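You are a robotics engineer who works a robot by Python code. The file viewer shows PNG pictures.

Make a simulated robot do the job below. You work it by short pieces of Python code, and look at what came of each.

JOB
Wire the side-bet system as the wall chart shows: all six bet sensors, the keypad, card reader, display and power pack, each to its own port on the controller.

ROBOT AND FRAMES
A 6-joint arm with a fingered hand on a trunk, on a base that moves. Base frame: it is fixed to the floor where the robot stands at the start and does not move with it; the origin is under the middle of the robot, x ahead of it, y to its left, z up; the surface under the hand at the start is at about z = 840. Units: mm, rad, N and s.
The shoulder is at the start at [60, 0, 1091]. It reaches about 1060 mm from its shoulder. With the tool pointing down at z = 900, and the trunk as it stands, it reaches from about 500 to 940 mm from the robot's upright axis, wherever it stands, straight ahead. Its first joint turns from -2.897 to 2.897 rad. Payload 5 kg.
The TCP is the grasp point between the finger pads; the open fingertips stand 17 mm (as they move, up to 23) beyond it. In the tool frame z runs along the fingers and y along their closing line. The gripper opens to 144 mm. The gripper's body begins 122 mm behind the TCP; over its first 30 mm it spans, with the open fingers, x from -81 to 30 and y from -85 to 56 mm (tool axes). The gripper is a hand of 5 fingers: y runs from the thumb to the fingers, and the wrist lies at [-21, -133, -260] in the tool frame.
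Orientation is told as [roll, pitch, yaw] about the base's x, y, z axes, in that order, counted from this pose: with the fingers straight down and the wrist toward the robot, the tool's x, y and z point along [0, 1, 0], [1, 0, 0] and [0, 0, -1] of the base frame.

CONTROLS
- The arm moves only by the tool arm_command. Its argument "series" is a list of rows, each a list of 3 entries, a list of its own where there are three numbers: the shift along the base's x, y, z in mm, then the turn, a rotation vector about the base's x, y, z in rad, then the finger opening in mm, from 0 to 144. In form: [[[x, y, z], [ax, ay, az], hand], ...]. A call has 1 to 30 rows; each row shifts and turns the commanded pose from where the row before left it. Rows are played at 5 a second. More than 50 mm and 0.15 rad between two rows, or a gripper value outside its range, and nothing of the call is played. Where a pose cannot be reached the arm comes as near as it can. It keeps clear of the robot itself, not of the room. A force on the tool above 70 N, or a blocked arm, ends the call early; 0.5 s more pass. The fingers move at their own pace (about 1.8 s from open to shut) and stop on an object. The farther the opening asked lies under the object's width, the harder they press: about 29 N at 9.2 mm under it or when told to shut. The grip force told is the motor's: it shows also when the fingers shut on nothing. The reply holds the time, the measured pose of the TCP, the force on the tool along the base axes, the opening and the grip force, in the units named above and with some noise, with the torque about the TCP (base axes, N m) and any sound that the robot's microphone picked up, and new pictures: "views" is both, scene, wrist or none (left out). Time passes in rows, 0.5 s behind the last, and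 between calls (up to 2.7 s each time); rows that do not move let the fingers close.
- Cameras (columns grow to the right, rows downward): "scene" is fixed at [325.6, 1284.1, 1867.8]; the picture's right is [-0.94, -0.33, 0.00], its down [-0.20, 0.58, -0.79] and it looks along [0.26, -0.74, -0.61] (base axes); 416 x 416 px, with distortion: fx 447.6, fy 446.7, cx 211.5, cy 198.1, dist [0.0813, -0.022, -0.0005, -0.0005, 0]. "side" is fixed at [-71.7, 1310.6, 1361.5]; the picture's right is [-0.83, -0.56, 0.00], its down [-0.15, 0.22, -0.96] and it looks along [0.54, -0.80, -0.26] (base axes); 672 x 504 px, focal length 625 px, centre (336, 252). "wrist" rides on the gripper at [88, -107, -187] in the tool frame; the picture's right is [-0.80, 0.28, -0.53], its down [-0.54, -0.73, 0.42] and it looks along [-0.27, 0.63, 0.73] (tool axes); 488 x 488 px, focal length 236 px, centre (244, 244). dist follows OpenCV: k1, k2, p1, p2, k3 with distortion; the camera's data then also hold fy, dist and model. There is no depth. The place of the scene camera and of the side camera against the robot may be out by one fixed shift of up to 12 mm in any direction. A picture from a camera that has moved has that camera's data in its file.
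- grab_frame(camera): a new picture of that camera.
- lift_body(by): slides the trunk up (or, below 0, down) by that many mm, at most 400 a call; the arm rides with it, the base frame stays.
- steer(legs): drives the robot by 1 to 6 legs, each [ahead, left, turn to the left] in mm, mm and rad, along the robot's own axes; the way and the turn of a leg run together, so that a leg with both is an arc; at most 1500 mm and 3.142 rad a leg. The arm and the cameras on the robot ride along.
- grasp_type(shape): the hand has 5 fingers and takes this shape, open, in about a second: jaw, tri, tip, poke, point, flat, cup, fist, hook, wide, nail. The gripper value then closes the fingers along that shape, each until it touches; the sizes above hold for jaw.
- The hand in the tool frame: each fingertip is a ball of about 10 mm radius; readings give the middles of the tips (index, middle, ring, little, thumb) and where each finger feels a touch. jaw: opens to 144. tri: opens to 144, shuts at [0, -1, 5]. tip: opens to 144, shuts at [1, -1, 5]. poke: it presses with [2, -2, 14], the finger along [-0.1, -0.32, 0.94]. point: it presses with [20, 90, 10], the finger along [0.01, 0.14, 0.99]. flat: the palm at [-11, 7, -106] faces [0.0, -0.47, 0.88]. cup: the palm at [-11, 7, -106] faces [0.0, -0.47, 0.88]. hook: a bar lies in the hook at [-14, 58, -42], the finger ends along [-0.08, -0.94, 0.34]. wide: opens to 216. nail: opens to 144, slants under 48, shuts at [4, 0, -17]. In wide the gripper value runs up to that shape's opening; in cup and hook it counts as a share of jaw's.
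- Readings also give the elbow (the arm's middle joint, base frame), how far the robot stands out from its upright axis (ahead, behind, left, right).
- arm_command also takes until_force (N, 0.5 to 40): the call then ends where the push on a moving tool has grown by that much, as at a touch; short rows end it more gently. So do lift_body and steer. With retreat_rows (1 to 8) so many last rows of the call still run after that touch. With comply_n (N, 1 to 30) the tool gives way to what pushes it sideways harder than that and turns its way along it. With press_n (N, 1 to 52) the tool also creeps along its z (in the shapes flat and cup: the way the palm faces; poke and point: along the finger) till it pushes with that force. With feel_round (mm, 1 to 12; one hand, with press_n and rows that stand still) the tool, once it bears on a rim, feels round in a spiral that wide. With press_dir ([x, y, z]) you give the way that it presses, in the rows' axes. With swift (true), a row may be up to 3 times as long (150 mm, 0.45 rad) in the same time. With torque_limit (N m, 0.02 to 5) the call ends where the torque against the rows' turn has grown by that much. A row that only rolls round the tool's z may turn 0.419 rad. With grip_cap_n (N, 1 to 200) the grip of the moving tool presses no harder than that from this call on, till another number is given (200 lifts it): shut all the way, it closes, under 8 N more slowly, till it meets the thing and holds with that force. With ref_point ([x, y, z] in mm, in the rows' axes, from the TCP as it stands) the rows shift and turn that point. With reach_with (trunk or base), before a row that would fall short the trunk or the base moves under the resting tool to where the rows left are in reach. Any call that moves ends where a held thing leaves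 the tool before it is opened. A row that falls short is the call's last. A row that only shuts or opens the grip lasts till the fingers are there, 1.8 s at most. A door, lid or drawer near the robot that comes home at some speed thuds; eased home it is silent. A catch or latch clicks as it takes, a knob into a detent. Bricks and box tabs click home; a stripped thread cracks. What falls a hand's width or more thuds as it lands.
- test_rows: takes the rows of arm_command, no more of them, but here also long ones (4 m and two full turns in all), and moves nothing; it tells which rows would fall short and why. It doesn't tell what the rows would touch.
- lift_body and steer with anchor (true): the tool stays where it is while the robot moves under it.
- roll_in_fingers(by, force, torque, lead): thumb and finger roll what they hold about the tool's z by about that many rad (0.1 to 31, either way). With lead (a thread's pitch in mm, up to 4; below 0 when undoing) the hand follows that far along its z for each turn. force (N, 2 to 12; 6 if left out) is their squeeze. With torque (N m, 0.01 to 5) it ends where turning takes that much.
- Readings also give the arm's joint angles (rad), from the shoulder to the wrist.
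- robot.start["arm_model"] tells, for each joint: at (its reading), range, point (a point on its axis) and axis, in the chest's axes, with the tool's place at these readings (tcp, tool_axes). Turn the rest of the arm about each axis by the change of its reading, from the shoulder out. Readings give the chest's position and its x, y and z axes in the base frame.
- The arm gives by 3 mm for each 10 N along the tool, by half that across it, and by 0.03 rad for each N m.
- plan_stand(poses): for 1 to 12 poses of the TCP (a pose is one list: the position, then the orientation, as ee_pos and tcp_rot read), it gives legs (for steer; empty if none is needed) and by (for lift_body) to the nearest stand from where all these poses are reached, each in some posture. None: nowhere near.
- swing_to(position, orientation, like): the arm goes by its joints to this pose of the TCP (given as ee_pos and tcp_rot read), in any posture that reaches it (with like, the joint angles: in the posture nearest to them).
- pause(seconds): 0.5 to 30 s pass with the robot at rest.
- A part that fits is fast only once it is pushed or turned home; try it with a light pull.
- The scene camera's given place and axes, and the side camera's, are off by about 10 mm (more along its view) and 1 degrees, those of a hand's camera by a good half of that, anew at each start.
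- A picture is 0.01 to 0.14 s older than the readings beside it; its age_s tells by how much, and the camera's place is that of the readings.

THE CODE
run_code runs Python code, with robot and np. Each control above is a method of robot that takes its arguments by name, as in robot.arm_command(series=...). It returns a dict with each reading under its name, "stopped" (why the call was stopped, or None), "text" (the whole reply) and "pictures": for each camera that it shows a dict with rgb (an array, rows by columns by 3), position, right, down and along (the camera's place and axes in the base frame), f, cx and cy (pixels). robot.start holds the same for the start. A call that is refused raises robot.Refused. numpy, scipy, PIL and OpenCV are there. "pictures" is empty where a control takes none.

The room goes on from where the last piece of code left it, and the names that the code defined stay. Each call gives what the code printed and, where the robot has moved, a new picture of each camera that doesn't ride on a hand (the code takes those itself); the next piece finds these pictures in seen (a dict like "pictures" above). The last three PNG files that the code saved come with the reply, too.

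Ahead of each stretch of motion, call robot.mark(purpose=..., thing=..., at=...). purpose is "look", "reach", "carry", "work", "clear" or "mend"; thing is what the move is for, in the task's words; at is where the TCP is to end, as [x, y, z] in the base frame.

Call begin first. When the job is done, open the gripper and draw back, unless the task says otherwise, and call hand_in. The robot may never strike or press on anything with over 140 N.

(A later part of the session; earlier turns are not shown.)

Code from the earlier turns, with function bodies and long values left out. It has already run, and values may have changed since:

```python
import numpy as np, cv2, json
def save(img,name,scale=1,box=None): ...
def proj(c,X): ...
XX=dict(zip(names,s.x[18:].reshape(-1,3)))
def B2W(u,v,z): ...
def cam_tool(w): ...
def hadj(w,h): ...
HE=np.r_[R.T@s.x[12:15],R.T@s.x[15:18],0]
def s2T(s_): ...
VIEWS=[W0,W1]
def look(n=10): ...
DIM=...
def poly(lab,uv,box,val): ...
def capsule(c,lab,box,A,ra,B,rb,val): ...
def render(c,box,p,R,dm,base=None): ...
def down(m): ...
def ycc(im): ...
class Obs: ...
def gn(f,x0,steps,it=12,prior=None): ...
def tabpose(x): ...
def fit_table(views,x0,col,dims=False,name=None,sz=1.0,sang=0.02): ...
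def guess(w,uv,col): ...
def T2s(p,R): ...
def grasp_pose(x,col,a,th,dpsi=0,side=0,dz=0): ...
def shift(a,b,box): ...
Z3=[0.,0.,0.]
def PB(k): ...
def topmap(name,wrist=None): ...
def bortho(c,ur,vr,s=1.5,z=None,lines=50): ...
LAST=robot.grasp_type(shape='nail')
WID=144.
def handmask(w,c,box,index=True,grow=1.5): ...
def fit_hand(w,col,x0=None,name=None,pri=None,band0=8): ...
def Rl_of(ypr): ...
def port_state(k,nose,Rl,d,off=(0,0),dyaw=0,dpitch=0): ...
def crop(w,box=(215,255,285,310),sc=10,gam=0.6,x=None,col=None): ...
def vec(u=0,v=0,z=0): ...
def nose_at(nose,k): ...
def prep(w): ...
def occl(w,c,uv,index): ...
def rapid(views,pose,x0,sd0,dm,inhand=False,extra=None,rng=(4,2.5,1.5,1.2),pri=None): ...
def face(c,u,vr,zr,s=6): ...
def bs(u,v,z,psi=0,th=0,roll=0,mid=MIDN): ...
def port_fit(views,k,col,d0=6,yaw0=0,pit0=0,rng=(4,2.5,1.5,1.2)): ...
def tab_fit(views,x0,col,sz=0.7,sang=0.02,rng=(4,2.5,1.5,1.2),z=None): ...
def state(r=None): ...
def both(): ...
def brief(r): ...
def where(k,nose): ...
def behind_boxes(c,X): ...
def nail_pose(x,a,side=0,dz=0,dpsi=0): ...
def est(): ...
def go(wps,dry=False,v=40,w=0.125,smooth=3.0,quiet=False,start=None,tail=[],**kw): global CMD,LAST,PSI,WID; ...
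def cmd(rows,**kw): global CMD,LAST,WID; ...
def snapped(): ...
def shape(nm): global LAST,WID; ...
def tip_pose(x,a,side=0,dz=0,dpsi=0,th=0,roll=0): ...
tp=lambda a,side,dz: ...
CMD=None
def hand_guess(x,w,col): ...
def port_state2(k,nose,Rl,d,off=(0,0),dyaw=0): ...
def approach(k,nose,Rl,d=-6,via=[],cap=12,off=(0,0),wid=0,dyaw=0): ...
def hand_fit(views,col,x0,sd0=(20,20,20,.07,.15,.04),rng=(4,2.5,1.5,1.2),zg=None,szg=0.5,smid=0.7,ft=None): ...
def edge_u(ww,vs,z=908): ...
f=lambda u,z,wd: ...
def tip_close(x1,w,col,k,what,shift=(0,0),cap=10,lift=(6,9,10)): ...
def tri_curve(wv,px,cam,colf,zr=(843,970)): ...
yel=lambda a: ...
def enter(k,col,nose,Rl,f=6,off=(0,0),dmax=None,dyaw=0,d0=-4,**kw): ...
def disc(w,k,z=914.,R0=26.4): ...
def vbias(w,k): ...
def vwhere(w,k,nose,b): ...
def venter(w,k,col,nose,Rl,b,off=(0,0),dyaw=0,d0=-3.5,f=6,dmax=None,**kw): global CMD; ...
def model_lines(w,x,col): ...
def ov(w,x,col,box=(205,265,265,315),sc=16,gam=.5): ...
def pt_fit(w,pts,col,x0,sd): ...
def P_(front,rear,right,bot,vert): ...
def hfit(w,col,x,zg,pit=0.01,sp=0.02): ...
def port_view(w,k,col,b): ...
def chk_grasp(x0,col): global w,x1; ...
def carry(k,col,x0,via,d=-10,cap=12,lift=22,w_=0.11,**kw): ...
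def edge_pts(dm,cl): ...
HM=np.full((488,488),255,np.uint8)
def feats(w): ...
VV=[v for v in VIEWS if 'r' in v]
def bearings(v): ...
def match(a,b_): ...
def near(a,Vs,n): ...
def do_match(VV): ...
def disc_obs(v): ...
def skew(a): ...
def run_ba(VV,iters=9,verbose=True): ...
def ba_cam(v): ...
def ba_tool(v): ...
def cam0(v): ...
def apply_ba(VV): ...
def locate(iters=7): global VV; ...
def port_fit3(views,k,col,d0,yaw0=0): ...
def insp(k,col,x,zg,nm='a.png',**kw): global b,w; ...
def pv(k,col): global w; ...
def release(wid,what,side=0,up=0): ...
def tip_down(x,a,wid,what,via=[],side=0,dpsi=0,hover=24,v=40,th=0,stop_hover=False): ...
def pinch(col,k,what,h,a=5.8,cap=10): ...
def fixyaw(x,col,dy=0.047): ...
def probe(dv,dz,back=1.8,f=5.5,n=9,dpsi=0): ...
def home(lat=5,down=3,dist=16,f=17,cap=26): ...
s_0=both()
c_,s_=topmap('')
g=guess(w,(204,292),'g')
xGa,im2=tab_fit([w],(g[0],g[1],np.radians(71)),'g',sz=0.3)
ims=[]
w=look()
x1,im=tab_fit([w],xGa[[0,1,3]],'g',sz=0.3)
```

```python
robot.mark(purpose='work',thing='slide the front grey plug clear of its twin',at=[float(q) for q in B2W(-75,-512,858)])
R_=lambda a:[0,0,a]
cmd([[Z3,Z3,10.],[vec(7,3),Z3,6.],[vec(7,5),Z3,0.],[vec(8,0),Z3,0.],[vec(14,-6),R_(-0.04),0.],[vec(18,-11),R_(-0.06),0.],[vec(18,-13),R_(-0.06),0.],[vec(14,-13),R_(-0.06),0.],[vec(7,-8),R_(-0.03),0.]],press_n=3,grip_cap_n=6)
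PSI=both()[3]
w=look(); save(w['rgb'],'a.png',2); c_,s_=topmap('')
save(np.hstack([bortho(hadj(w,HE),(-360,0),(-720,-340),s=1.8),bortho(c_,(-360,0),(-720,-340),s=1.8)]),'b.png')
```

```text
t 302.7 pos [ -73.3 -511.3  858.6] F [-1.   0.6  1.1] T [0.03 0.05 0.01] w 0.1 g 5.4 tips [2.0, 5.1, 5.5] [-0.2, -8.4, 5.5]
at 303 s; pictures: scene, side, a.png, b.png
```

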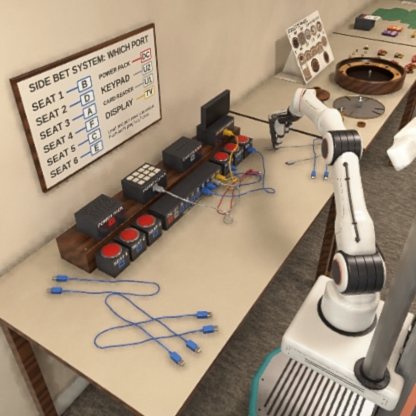

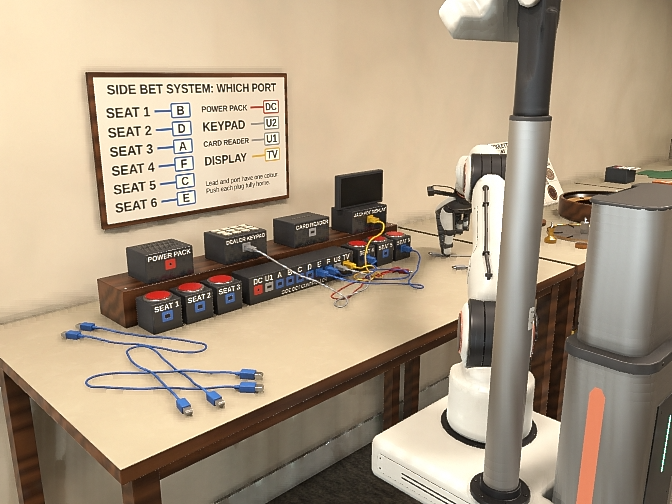

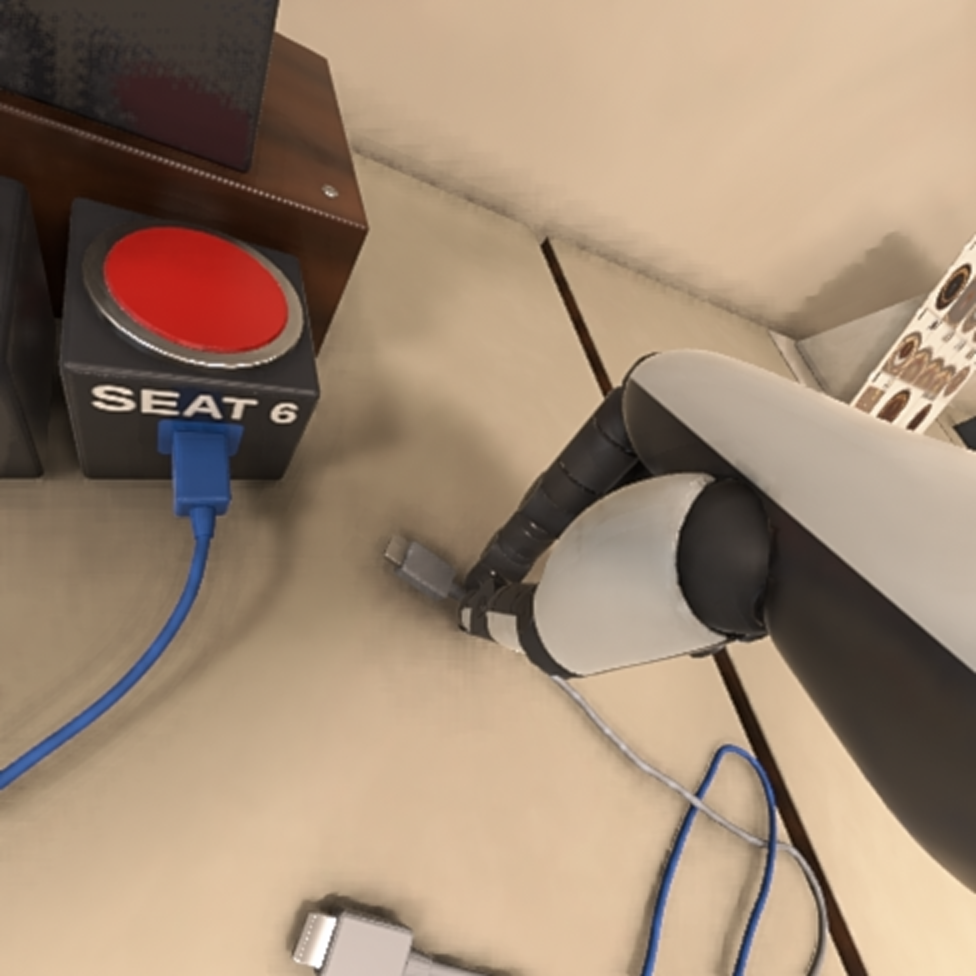

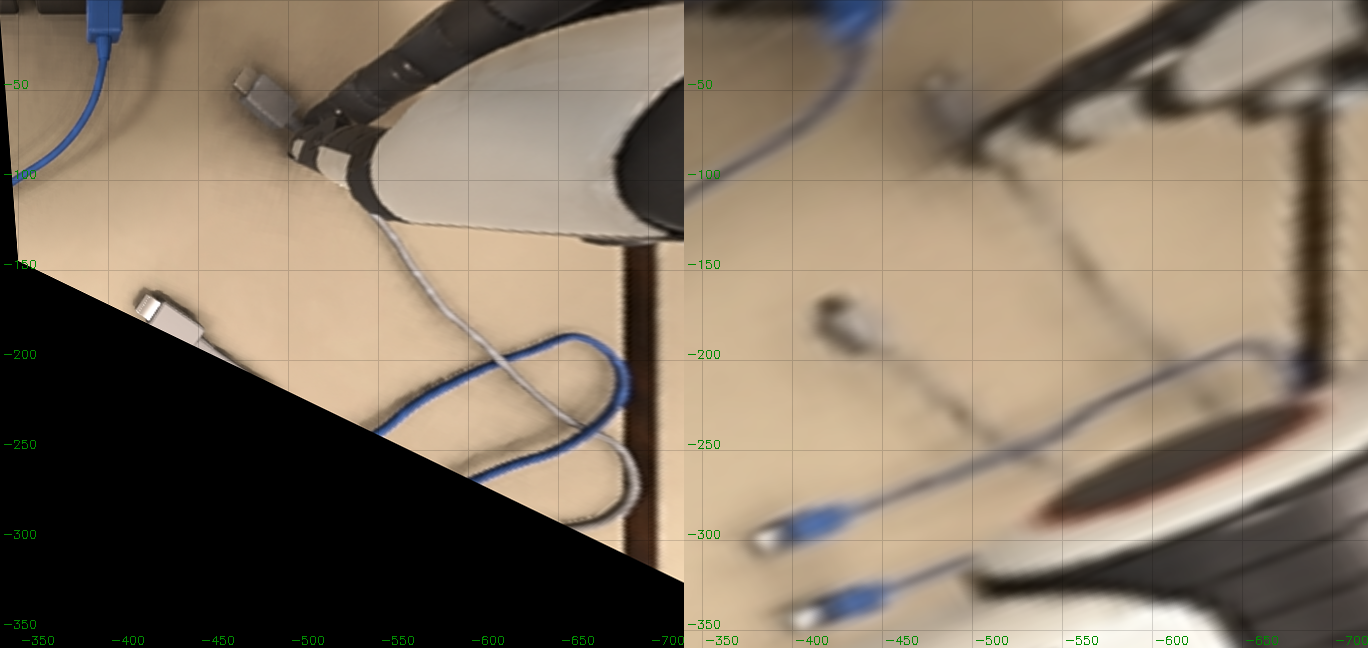

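```python
wv=VIEWS[-3]; g=guess(wv,(199,430),'b'); x6a,im=tab_fit([wv],(g[0],g[1],np.radians(109)),'b',sz=0.3); save(im,'b.png')
s_0=both(); robot.mark(purpose='clear',thing='grey plug',at=[float(q) for q in B2W(s_0[0],s_0[1],885)])
cmd([[vec(0,0,0.8),Z3,8.],[Z3,Z3,14.]],grip_cap_n=10)
t=tip_down(x6a,5.8,25,'blue plug for seat 5',hover=28,th=0.05,via=[(s_0[0],s_0[1],s_0[2]+24,s_0[3],0,-0.027,18,12),(-190,-460,905,1.4,0.03,-0.027,24)])
h=chk_grasp(x6a,'b'); save(w['rgb'],'c.png',2)
```

```text
b table [-292.26 -405.44  848.02] psi 108.3 p/r [ 0.1 -1.5] sd [0.13 0.17 0.29] c 0.32 119
t 304.2 pos [ -74.3 -514.   857.2] F [ 0.2 -0.5  0.6] T [ 0.01  0.01 -0.01] w 18.0 g 0.1 tips [1.0, 16.7, 4.9] [0.9, -21.4, 4.5]
   > touch: [-, -, -, -, [5.3, -24.5, 17.1]]
rows 15 ikerr 0.0 margins [1.63 1.3  0.96 2.55 1.23 0.79] min|j6| 0.86 maxstep 0.24 end [ 1.23  0.54  0.    1.36  0.22  1.6  -2.21]
t 308.3 pos [-290.3 -411.3  860.2] F [-0.4 -0.9  0.5] T [ 0.05 -0.03  0.02] w 24.9 g 0.1 tips [0.5, 20.2, 6.5] [-0.4, -23.7, 3.5]
   err [-0.2   1.44  1.16] [-0.1 -0.2 -0.3]
b table [-290.5  -405.07  848.11] psi 109.8 p/r [-0.3 -0.1] sd [0.25 0.18 0.3 ] c 0.22 103
  in tool [ 5.28  0.48 13.31] [1.7 2.4 1.8] a 8.6 [0.5, 20.2, 6.5] [-0.4, -23.7, 3.5]
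at 308 s; pictures: scene, side, b.png, a.png, c.png
```

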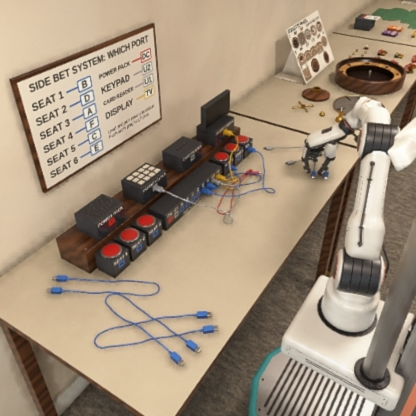

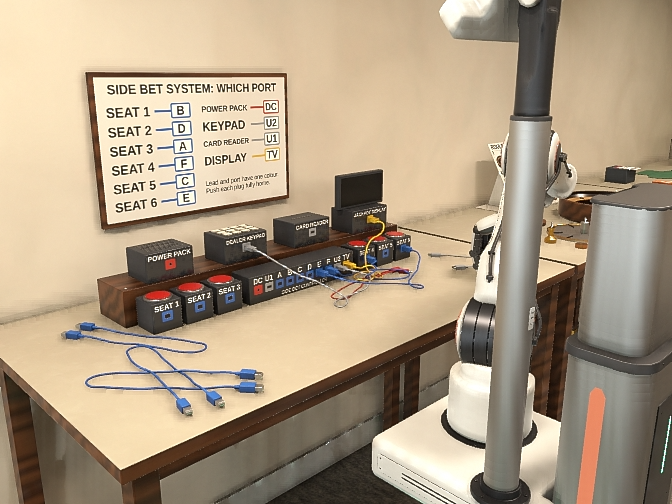

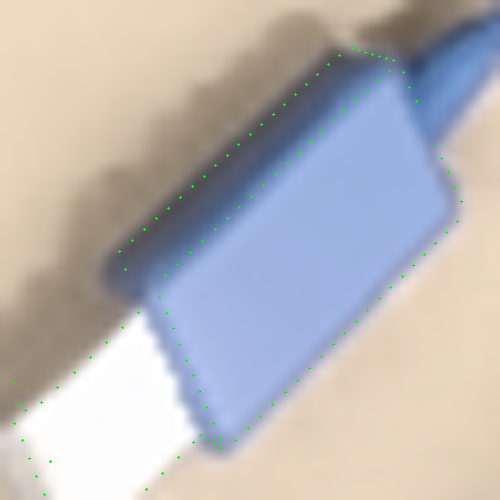

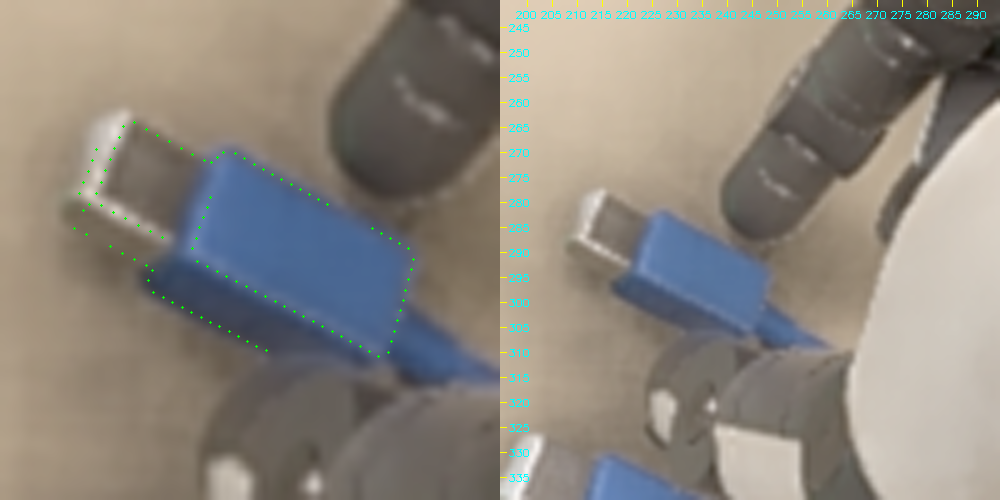

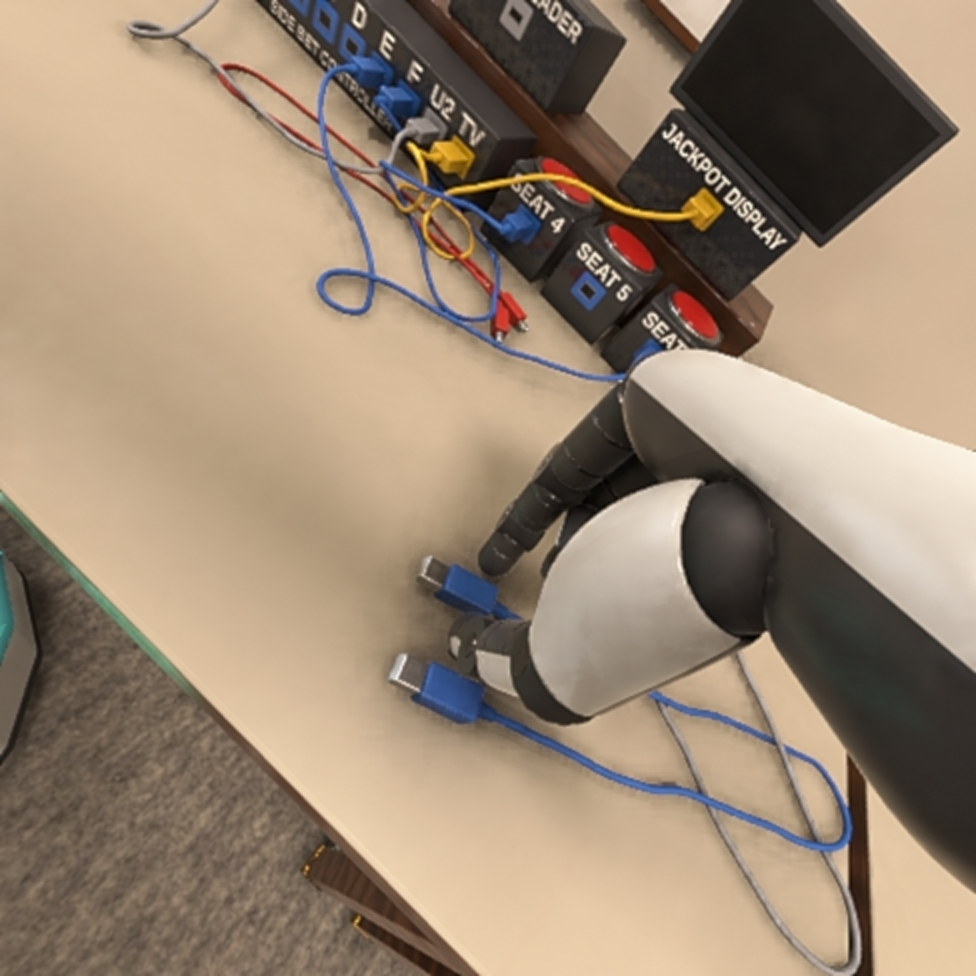

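```python
def pinch(col,k,what,h,a=5.8,cap=10):
    shift=(float(np.clip(h[0]-(13.9-a),-3.5,3.5)),float(np.clip(h[1]+1.2,-2.5,2.5)))
    tp,tR=cam_tool(w); d=tR@np.array([shift[0],shift[1],0.]); d[2]=0
    cmd([[[float(q) for q in d],Z3,WID],[Z3,Z3,WID]]+[[Z3,Z3,0.]],press_n=4,grip_cap_n=cap)
    robot.mark(purpose='carry',thing=what,at=[float(q) for q in B2W(*(PB(k)+[-45,0,10]))])
    x0=h.copy(); x0[0]-=shift[0]; x0[1]=-2.2; th=T2s(tp,tR)[4]; x0[2]=16.0-DIM[col][2]/2+th*(x0[0]+3); x0[3:]=[0,0.01+th,0.06]
    ok=LAST['gripper_width']>DIM[col][1]-8 and LAST['gripper_width']<DIM[col][1]+4
    return x0,ok
x0,ok=pinch('b','S5','blue plug to seat 5',h); print(x0,ok)
via=[(-272,-412,930,1.55,0.05,-0.04,0),(-195,-430,950,1.05,0.05,-0.05,0),(-120,-420,925,0.55,0.05,-0.05,0),(-112,-335,894,0.12,0.05,-0.06,0)]
if ok:
    carry('S5','b',x0,via,d=-10)
    x,nose,Rl=insp('S5','b',x0,10.2,pit=0.06); save(w['rgb'],'b.png',2); print('cmd',CMD[:3])
    c_,s_=topmap(''); save(bortho(c_,(-380,0),(-720,-200),s=1.8),'c.png')
```

```text
t 310.2 pos [-288.7 -413.1  857.8] F [-0.4 -1.   3.8] T [-0.01  0.08  0.02] w 14.5 g 9.9 tips [1.6, 14.3, 5.2] [0.2, -17.9, 3.9]
   > mean force: [-0.83, -0.07, 2.45]
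   > touch: [[0.6, 5.5, 5.4], -, -, -, [2.6, -14.1, 8.7]]
[ 8.1  -2.2  10.52  0.    0.06  0.06] True
rows 24 ikerr 0.0 margins [1.63 1.52 0.92 1.81 1.25 0.79] min|j6| 0.7 maxstep 0.28 end [ 0.45  0.44  0.    1.46 -1.06  1.15  1.17]
t 316.1 pos [ -51.7 -314.1  883.5] F [-0.3 -0.1 -0.4] T [ 0.04 -0.02  0.05] w 14.2 g 12.5 tips [1.6, 14.3, 5.2] [0.8, -16.5, 4.3]
   > touch: [[0.6, 7.0, 4.5], -, -, -, [1.6, -8.5, 3.8]]
   err [ 0.26  0.06 -2.04] [ 0.3 -0.1 -0.1]
   located [ -51.67 -315.69  882.99] corr [-0.73  0.5  -0.31] sd [0.14 0.17 0.26]
inhand [ 9.29 -1.79 10.71] ypr [-0.1  3.9  4.2] sd [1.1 1.1 1.6] nose [34.63 -1.73 12.44] c 0.17 81
   nose [-9.2  -0.24 -3.06] plug ypr [0.1 0.7 0.7] hand [ 0.3  3.2 -3.6]
cmd [ -51.29 -315.78  885.62]
at 316 s; pictures: scene, side, a.png, b.png, c.png
```

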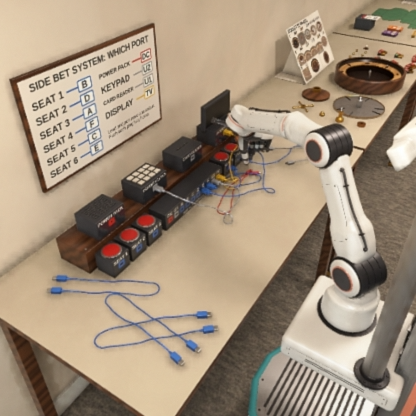

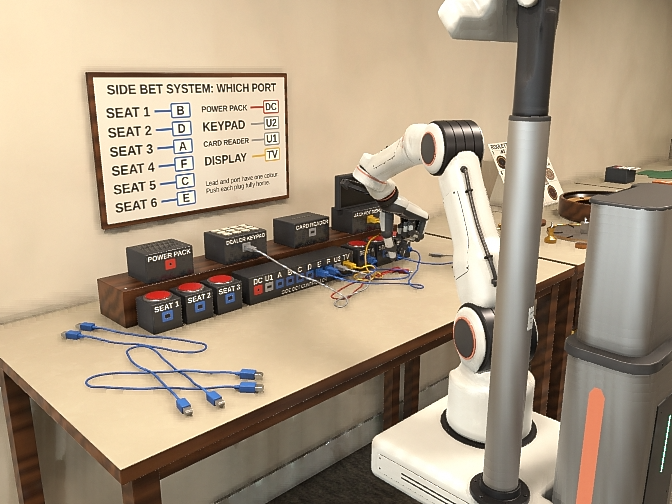

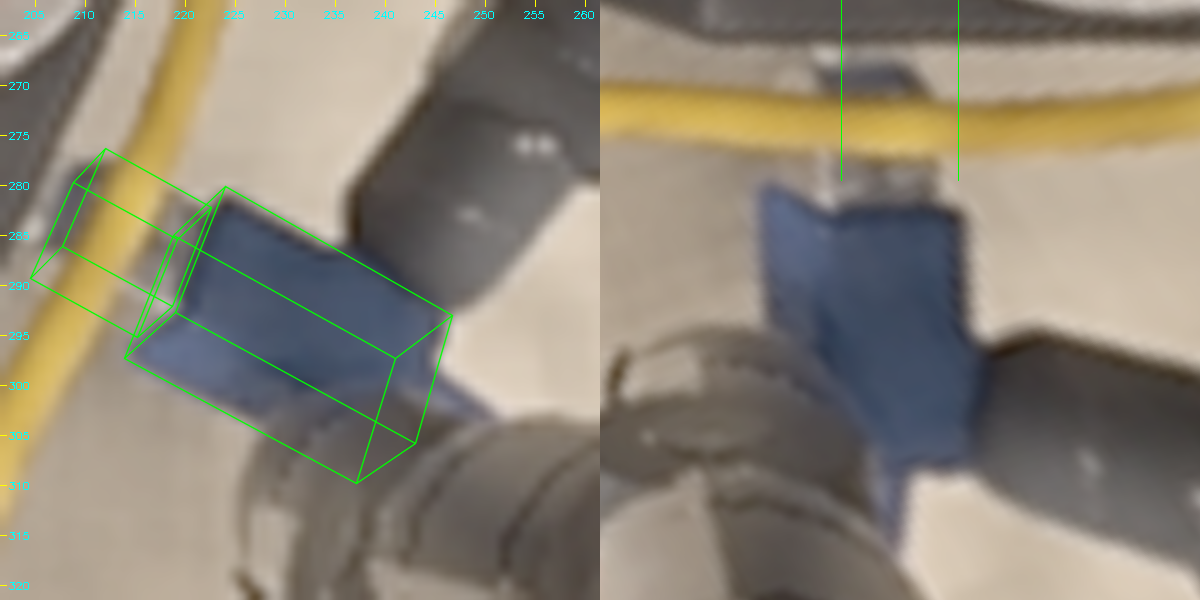

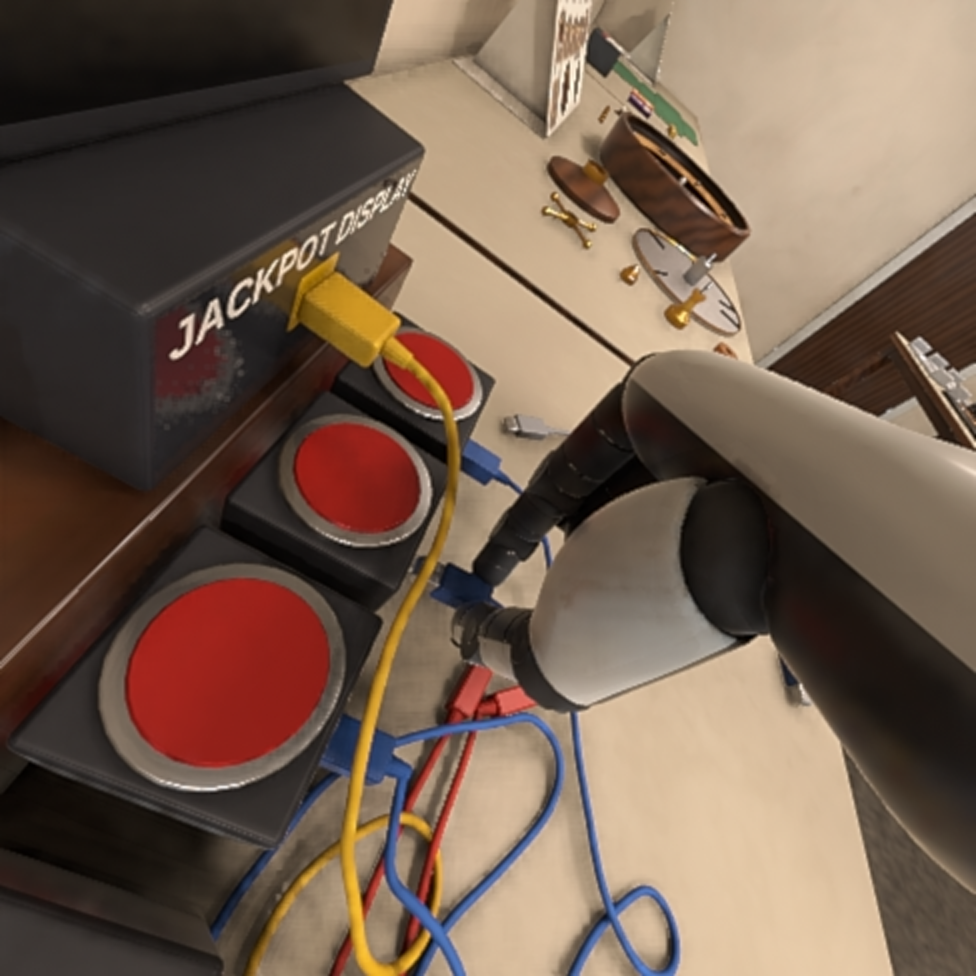

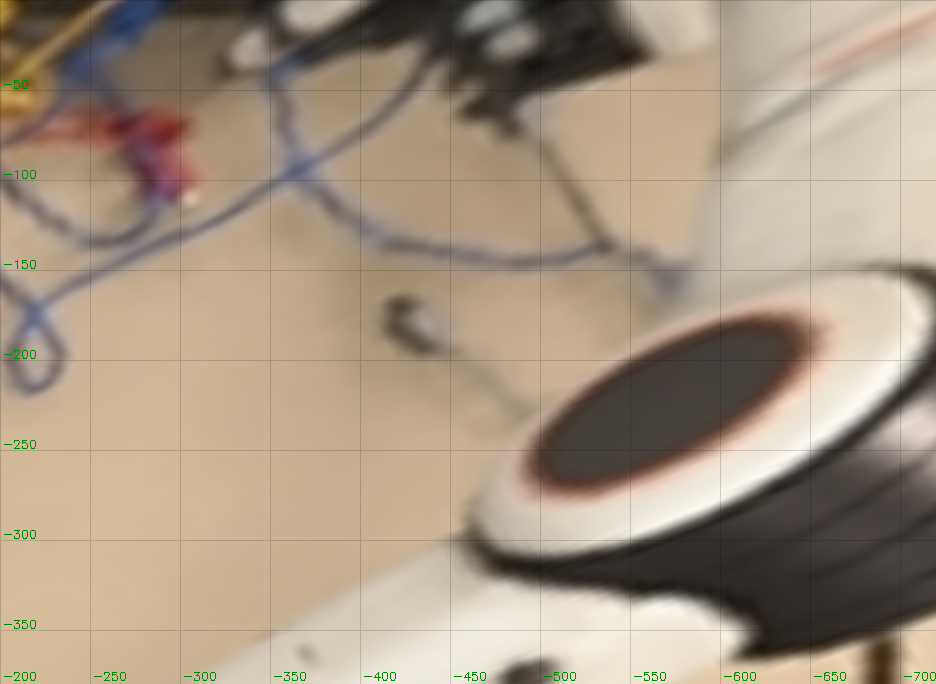

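```python
xf,nose,Rl=fixyaw(x,'b')
venter(w,'S5','b',nose,Rl,(0,0),off=(0.1,0.3),dyaw=0,d0=-4.5,f=6,grip_cap_n=18)
x,nose,Rl=insp('S5','b',x,10.2,pit=0.06)
```

```text
t 319.3 pos [ -34.6 -314.5  887.9] F [-2.8 -0.7  0.6] T [-0.02  0.05 -0.05] w 12.3 g 18.2 tips [1.3, 14.9, 5.3] [-1.2, -15.7, 3.5]
   > touch: [[1.4, 7.5, 5.5], -, -, -, [0.2, -8.3, 3.6]]
   > stopped in row 12: the force on the tool changed by as much as was asked; the commanded pose now lies on the row's line, as far along as the tool got
   located [ -35.02 -314.85  886.36] corr [-0.4   0.37 -0.17] sd [0.14 0.16 0.28]
inhand [ 7.98 -1.96 10.67] ypr [1.7 3.4 3.2] sd [2.4 1.1 1.6] nose [33.33 -2.7  12.18] c 0.1 26
   nose [ 6.34 -0.22  0.91] plug ypr [-0.9 -0.5 -1. ] hand [-2.6  4.  -4.1]
at 319 s; pictures: scene, side, a.png
```

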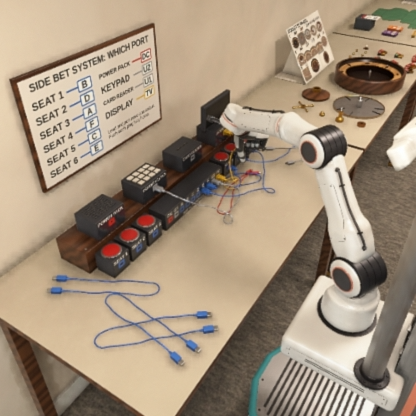

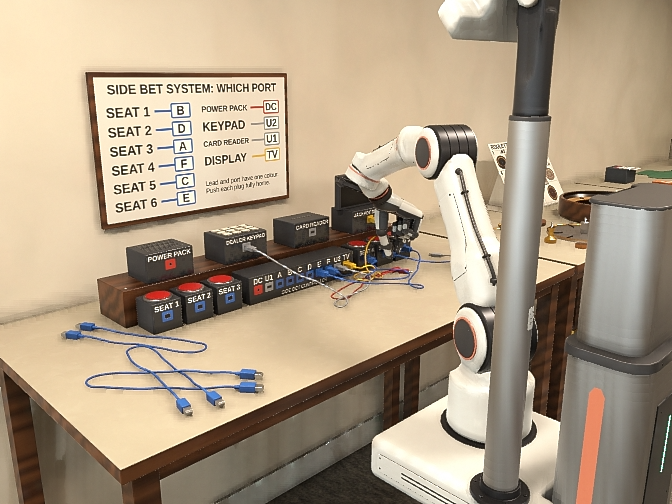

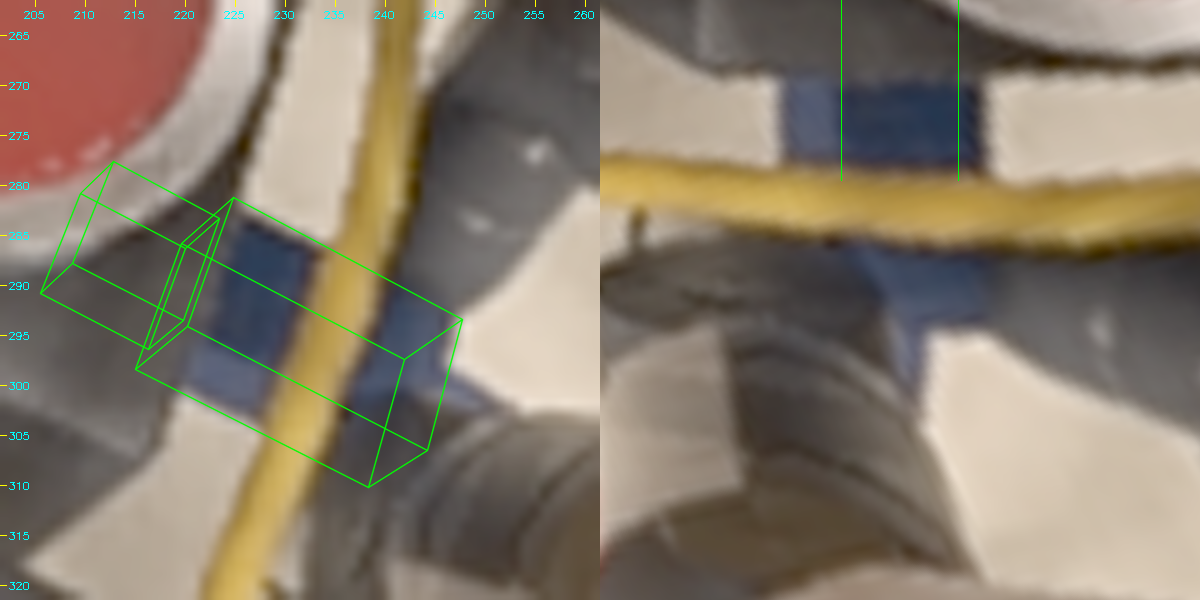

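```python
print(home(lat=3.8,down=2.8,f=16,dist=15)); pv('S5','b')
```

```text
t 322.3 pos [ -25.8 -310.   885.6] F [-4.  -2.6  2.3] T [-0.04 -0.03 -0.05] w 10.8 g 26.0 tips [1.9, 14.5, 6.2] [-2.9, -15.1, 2.9]
   > touch: [[2.0, 8.8, 4.9], -, -, -, [-1.9, -6.9, 4.1]]
   > heard: snap
   > stopped in row 11: the force on the tool changed by as much as was asked; the commanded pose now lies on the row's line, as far along as the tool got
True
   located [ -26.85 -311.96  885.41] corr [-0.23  0.39  0.81] sd [0.14 0.17 0.19]
at 322 s; pictures: scene, side, a.png
```

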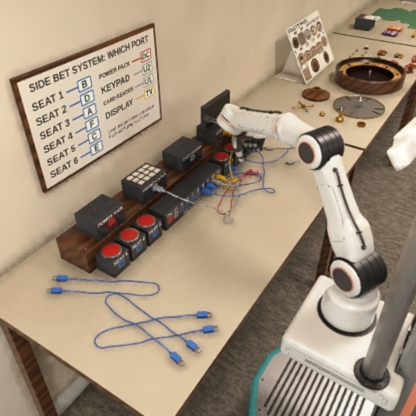

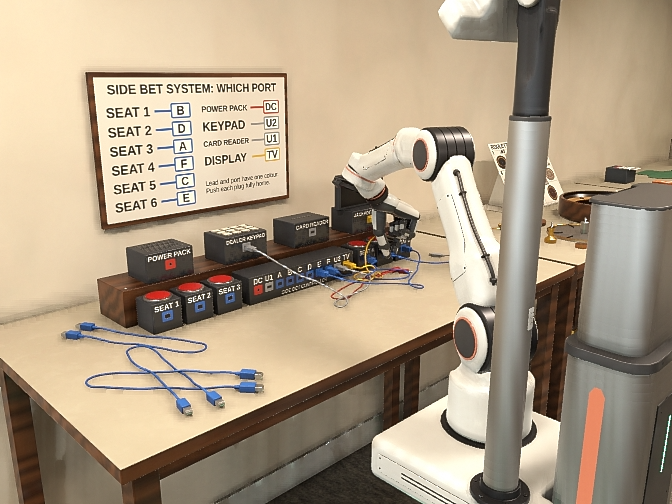

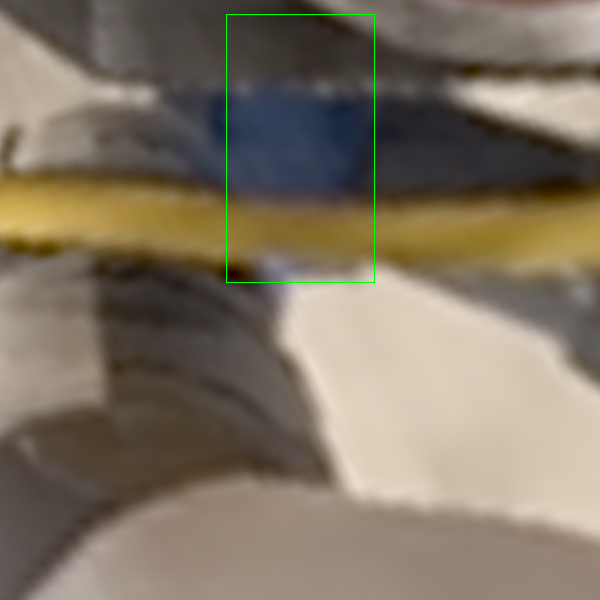

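```python
release(26,'blue plug in seat 5',side=0,up=0.5)
s_0=both()
robot.mark(purpose='reach',thing='grey plug for the card reader',at=[float(q) for q in B2W(-64,-498,835)])
go([(s_0[0]-5,s_0[1],s_0[2]+18,s_0[3],0.06,-0.04,28,12),(-90,-335,920,0.15,0.03,-0.02,34,30),(-105,-450,920,0.55,0,0,40),(-85,-505,915,0.78,0,0,40)],smooth=2)
w=look(); save(w['rgb'],'a.png',2)
c_,s_=topmap(''); save(np.hstack([bortho(hadj(w,HE),(-380,0),(-720,-300),s=1.7),bortho(c_,(-380,0),(-720,-300),s=1.7)]),'b.png')
```

```text
t 323.9 pos [ -26.4 -308.7  884. ] F [ 0.5  0.  -0.2] T [-0.    0.02  0.02] w 28.1 g 0.0 tips [-0.1, 23.6, 5.9] [1.0, -23.6, 3.8]
rows 11 ikerr 0.0 margins [1.98 1.37 0.95 1.77 1.62 1.81] min|j6| 0.86 maxstep 0.27 end [ 0.89  0.69  0.    0.99 -0.18  0.96 -0.39]
t 326.6 pos [ -86.4 -504.5  915. ] F [-0.4 -0.7  0.1] T [0.01 0.02 0.03] w 40.4 g 0.1 tips [0.7, 29.9, 5.4] [-0.5, -30.4, 4.3]
   err [-0.64 -0.66 -0.09] [0.3 0.2 0.3]
at 327 s; pictures: scene, side, a.png, b.png
```

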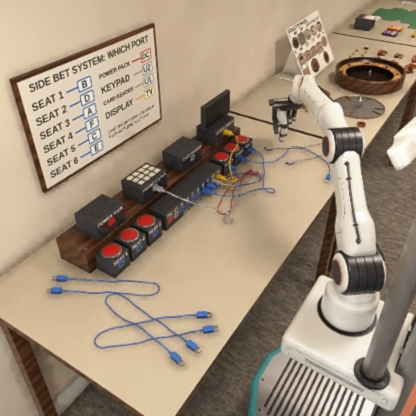

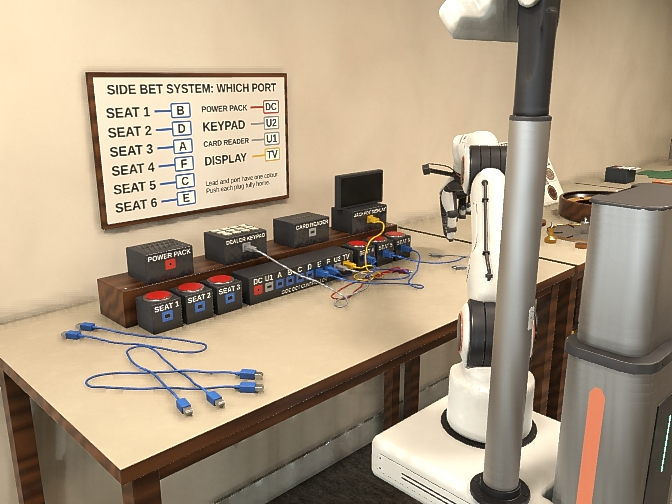

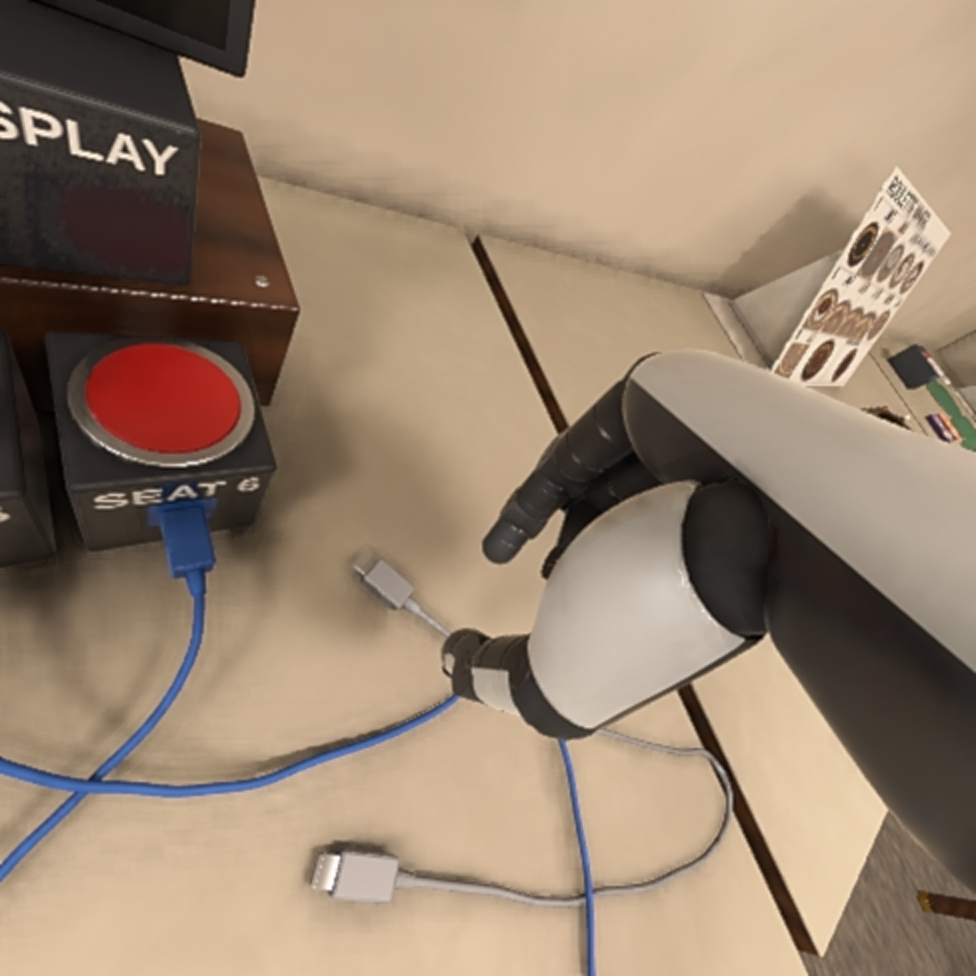

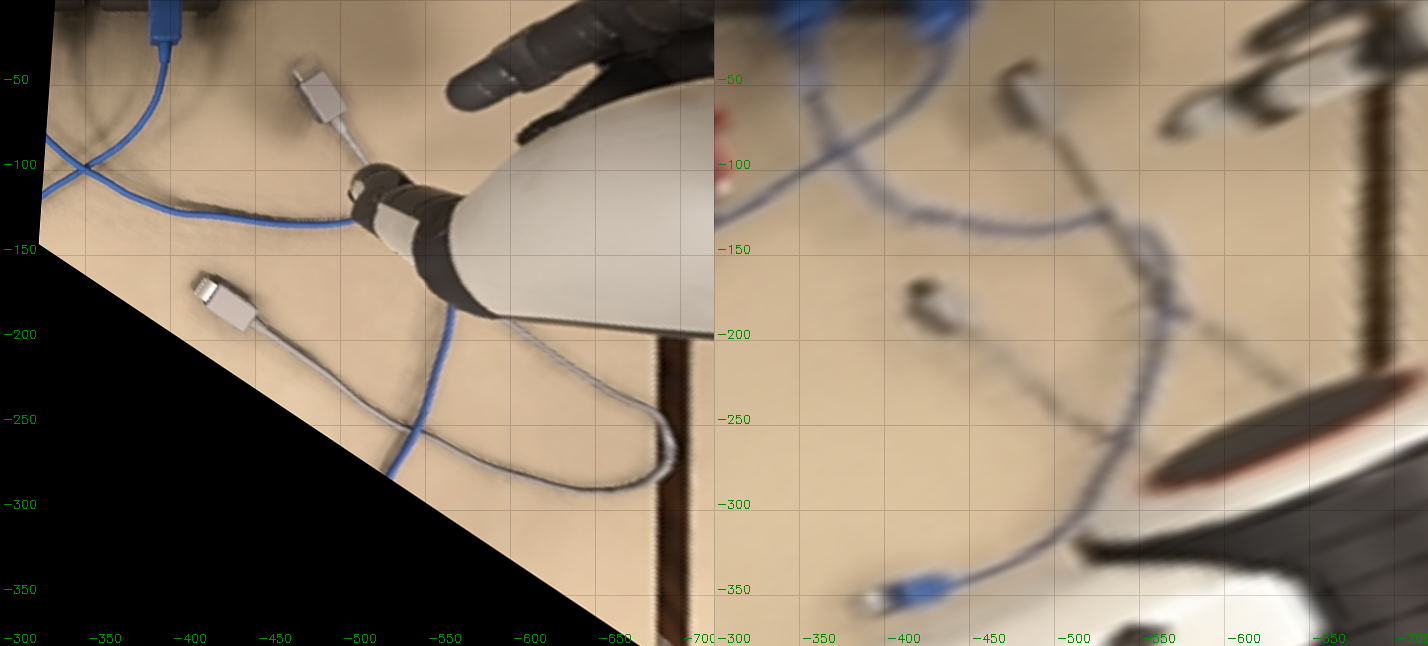

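```python
locate(); g=guess(w,(195,291),'g'); xGa,im=tab_fit([w],(g[0],g[1],np.radians(35)),'g',sz=0.3)
g=guess(w,(181,438),'g'); xGb,im2=tab_fit([w],(g[0],g[1],np.radians(56)),'g',sz=0.3); save(np.hstack([im,im2]),'a.png')
ims=[]
for i,k in((21,'U2'),(22,'U2'),(23,'U2'),(24,'U2'),(25,'U2'),(30,'KP'),(31,'KP'),(32,'KP'),(33,'KP'),(34,'KP')):
    v=VV[i]; p,R=cam_tool(v); print(i,v['r']['time'],'w',v['r']['gripper_width'],v['r']['fingertips'][0],v['r']['fingertips'][4],v['r'].get('touch'),'hole in tool',R.T@(XX[k]-p),'hand',np.degrees(T2s(p,R)[3:]).round(1))
    if i in(22,23,31,32):
        xx,nn,RR,im=hand_fit([v],'g',np.array([11.5,0,-13,0,0,0.]),smid=0.6); ims.append(im); print('   ',vwhere(v,k,nn,(0,0)))
save(np.hstack(ims),'b.png',0.7)
```

```text
located [ -86.09 -505.66  914.97] corr [-0.66  0.08  0.54] sd [0.41 0.22 0.44]
g table [ -56.77 -490.65  845.9 ] psi 36.1 p/r [ 0.2 -0.1] sd [0.18 0.22 0.3 ] c 0.11 110
g table [-180.9  -435.13  845.88] psi 54.7 p/r [-0.2  0.4] sd [0.14 0.14 0.3 ] c 0.17 125
21 66.3 w 11.6 [4.0, 15.5, -15.7] [3.5, -17.5, -18.5] [[-0.4, 42.5, -23.6], None, None, None, [1.0, -10.2, -10.1]] hole in tool [240.67 160.52 -35.66] hand [106.7   0.2  -0.2]
22 69.4 w 12.5 [5.1, 14.8, -16.7] [3.5, -17.5, -18.5] [[3.8, 7.5, -12.9], None, None, None, [4.2, -9.7, -16.0]] hole in tool [240.21 172.44 -40.4 ] hand [106.8   0.2   0. ]
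inhand [  8.64  -1.4  -11.16] ypr [ 2.7 -0.2  3.2] sd [1.1 1.8 2. ] nose [ 32.01  -2.52 -11.22] c 0.21 79 idx [ -4.3  -15.68   6.45] thb [-4.35 16.71  6.42]
    [-107.48 -249.75  -29.76]
23 74.5 w 11.6 [3.9, 14.3, -16.0] [3.9, -17.8, -17.8] [[3.8, 7.1, -15.6], None, None, None, [4.3, -10.4, -14.8]] hole in tool [ 46.27  -2.54 -11.98] hand [-1.9  0.6 -1.9]
inhand [ 10.74  -2.29 -12.02] ypr [2.3 0.  2.1] sd [1.1 1.9 1.9] nose [ 34.12  -3.23 -12.  ] c 0.16 83 idx [ -7.51 -16.15   4.57] thb [-6.21 15.97  5.2 ]
    [-12.12   1.09  -0.13]
24 76.9 w 10.2 [4.3, 14.6, -16.6] [2.2, -17.6, -18.4] [[3.1, 8.0, -12.8], None, None, None, [3.2, -8.8, -13.4]] hole in tool [ 29.6   -2.7  -10.27] hand [-2.4  2.3 -1.9]
25 78.7 w 8.9 [3.6, 14.3, -14.3] [1.2, -16.9, -18.3] [[1.6, 8.0, -10.8], None, None, None, [-0.5, -9.4, -12.2]] hole in tool [ 21.52  -2.18 -10.62] hand [-2.5  2.4 -1.8]
30 100.4 w 14.5 [4.9, 16.6, -17.5] [2.7, -18.0, -18.1] [[4.8, 7.8, -12.6], None, None, None, [3.8, -9.2, -16.5]] hole in tool [ 195.01 -410.16 -128.92] hand [11.4 -0.2 -0.2]
31 106.4 w 14.3 [4.9, 16.6, -17.5] [2.7, -18.0, -18.1] [[3.4, 8.4, -16.3], None, None, None, [4.3, -9.2, -16.7]] hole in tool [142.85  -4.31  -6.87] hand [-0.2  2.1 -1.6]
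inhand [  7.94  -0.9  -11.57] ypr [2.4 3.5 0.6] sd [1.2 2.  2. ] nose [ 31.28  -1.88 -10.13] c 0.22 84 idx [ -4.13 -17.3    5.87] thb [-4.92 17.36  6.06]
    [-111.62   -2.16   -0.8 ]
32 108.2 w 11.4 [3.6, 14.6, -16.8] [3.2, -17.0, -17.5] [[4.1, 7.7, -14.7], None, None, None, [3.2, -8.6, -15.7]] hole in tool [ 37.01  -2.13 -11.76] hand [-1.6  3.4 -0.9]
inhand [  8.61  -1.33 -11.12] ypr [1.6 1.1 1.1] sd [1.6 2.6 2.1] nose [ 31.99  -2.   -10.66] c 0.21 63 idx [ -5.57 -15.67   5.87] thb [-5.08 15.94  5.98]
    [-4.95 -0.01 -1.39]
33 110.2 w 11.0 [3.6, 14.6, -16.8] [3.2, -17.0, -17.5] [[3.3, 7.5, -14.3], None, None, None, [3.8, -9.1, -16.0]] hole in tool [ 27.34  -1.93 -10.52] hand [-1.6  3.5 -0.9]
34 112.7 w 11.0 [4.5, 14.9, -16.6] [2.3, -17.0, -18.3] [[0.5, 8.0, -11.7], None, None, None, [-0.2, -9.0, -13.8]] hole in tool [ 19.89  -1.21 -10.51] hand [-2.2  3.6 -0.9]
at 327 s; pictures: a.png, b.png
```

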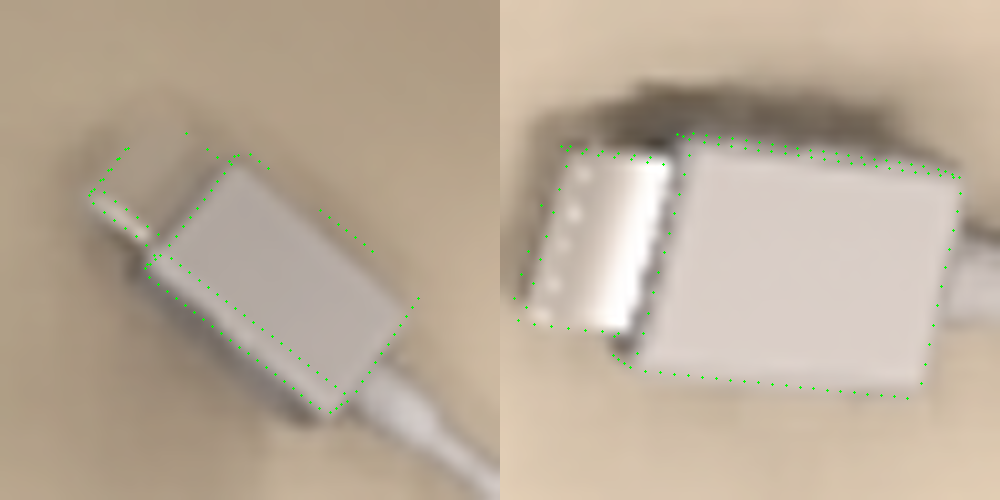

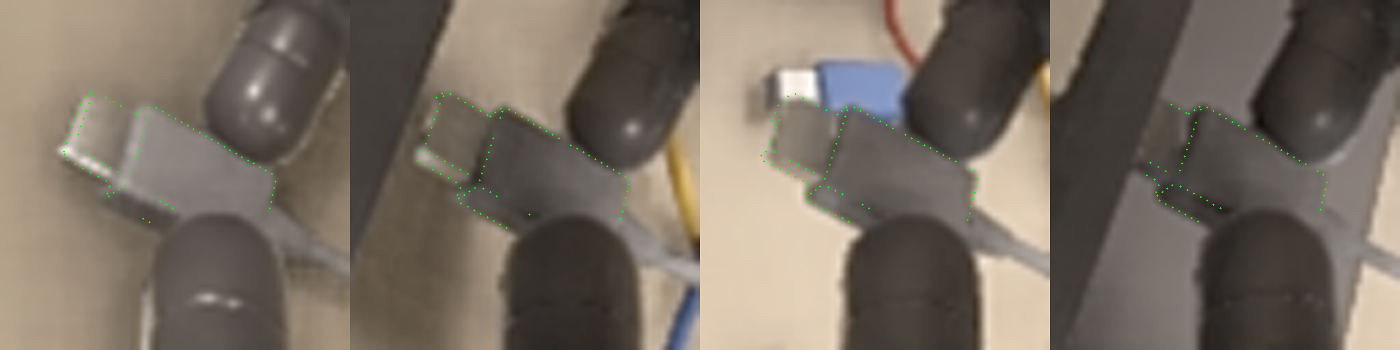

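```python
shape('nail'); CMD=None
def nail_down(x,a,wid,what,via=[],side=0,hover=24,v=40):
    t=nail_pose(x,a,side,0); t[5]=-0.01
    robot.mark(purpose='reach',thing=what,at=[float(q) for q in B2W(*t[:3])])
    up=t.copy(); up[2]+=hover; lo=t.copy(); lo[2]+=0.5
    go(via+[(*up,wid,v),(*lo,wid,10)],smooth=2); return t
def chk_grasp(x0,col,ft_x=None):
    global w,x1
    w=look(); x1,im=tab_fit([w],x0[[0,1,3]],col,sz=0.3); h=hand_guess(x1,w,col); ft=LAST['fingertips']
    print('  in tool',h[:3],np.degrees(h[3:]).round(1),'a',round(13.4-h[0]+(ft[0][0]+ft[4][0])/2,1),ft[0],ft[4])
    save(np.hstack([im,cv2.resize(crop(w,(195,230,305,340),5),(500,500))]),'a.png'); return h
s_0=both(); print(s_0)
t=nail_down(xGa,6.0,28,'grey plug for the card reader',hover=30)
h=chk_grasp(xGa,'g')
```

```text
t 327.5 pos [ -86.1 -504.2  915.1] F [ 0.1 -0.7  0.2] T [-0.01  0.02  0.02] w 139.0 g 0.0 tips [0.0, 81.7, 3.4] [-0.2, -82.8, 2.7]
[ -85.35 -505.42  915.      0.78    0.01    0.  ]
rows 13 ikerr 0.0 margins [1.97 1.33 0.95 2.55 1.9  2.62] min|j6| 0.74 maxstep 0.05 end [ 0.83  0.73  0.    1.13 -0.31  0.74 -0.01]
t 330.6 pos [ -64.9 -496.2  834.9] F [0.6 0.2 0.9] T [-0.01 -0.    0.  ] w 28.3 g 0.1 tips [4.5, 24.4, -15.6] [2.8, -26.3, -18.2]
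   > touch: [[9.4, 18.1, -5.7], -, -, -, -]
   err [ 1.46  0.56 -0.09] [ 0.   0.1 -0. ]
g table [ -57.14 -490.    845.92] psi 32.7 p/r [ 0.2 -0.4] sd [0.13 0.27 0.29] c 0.11 92
  in tool [  8.97  -1.16 -11.19] [-3.4  0.4  0.1] a 8.1 [4.5, 24.4, -15.6] [2.8, -26.3, -18.2]
at 331 s; pictures: scene, side, a.png
```

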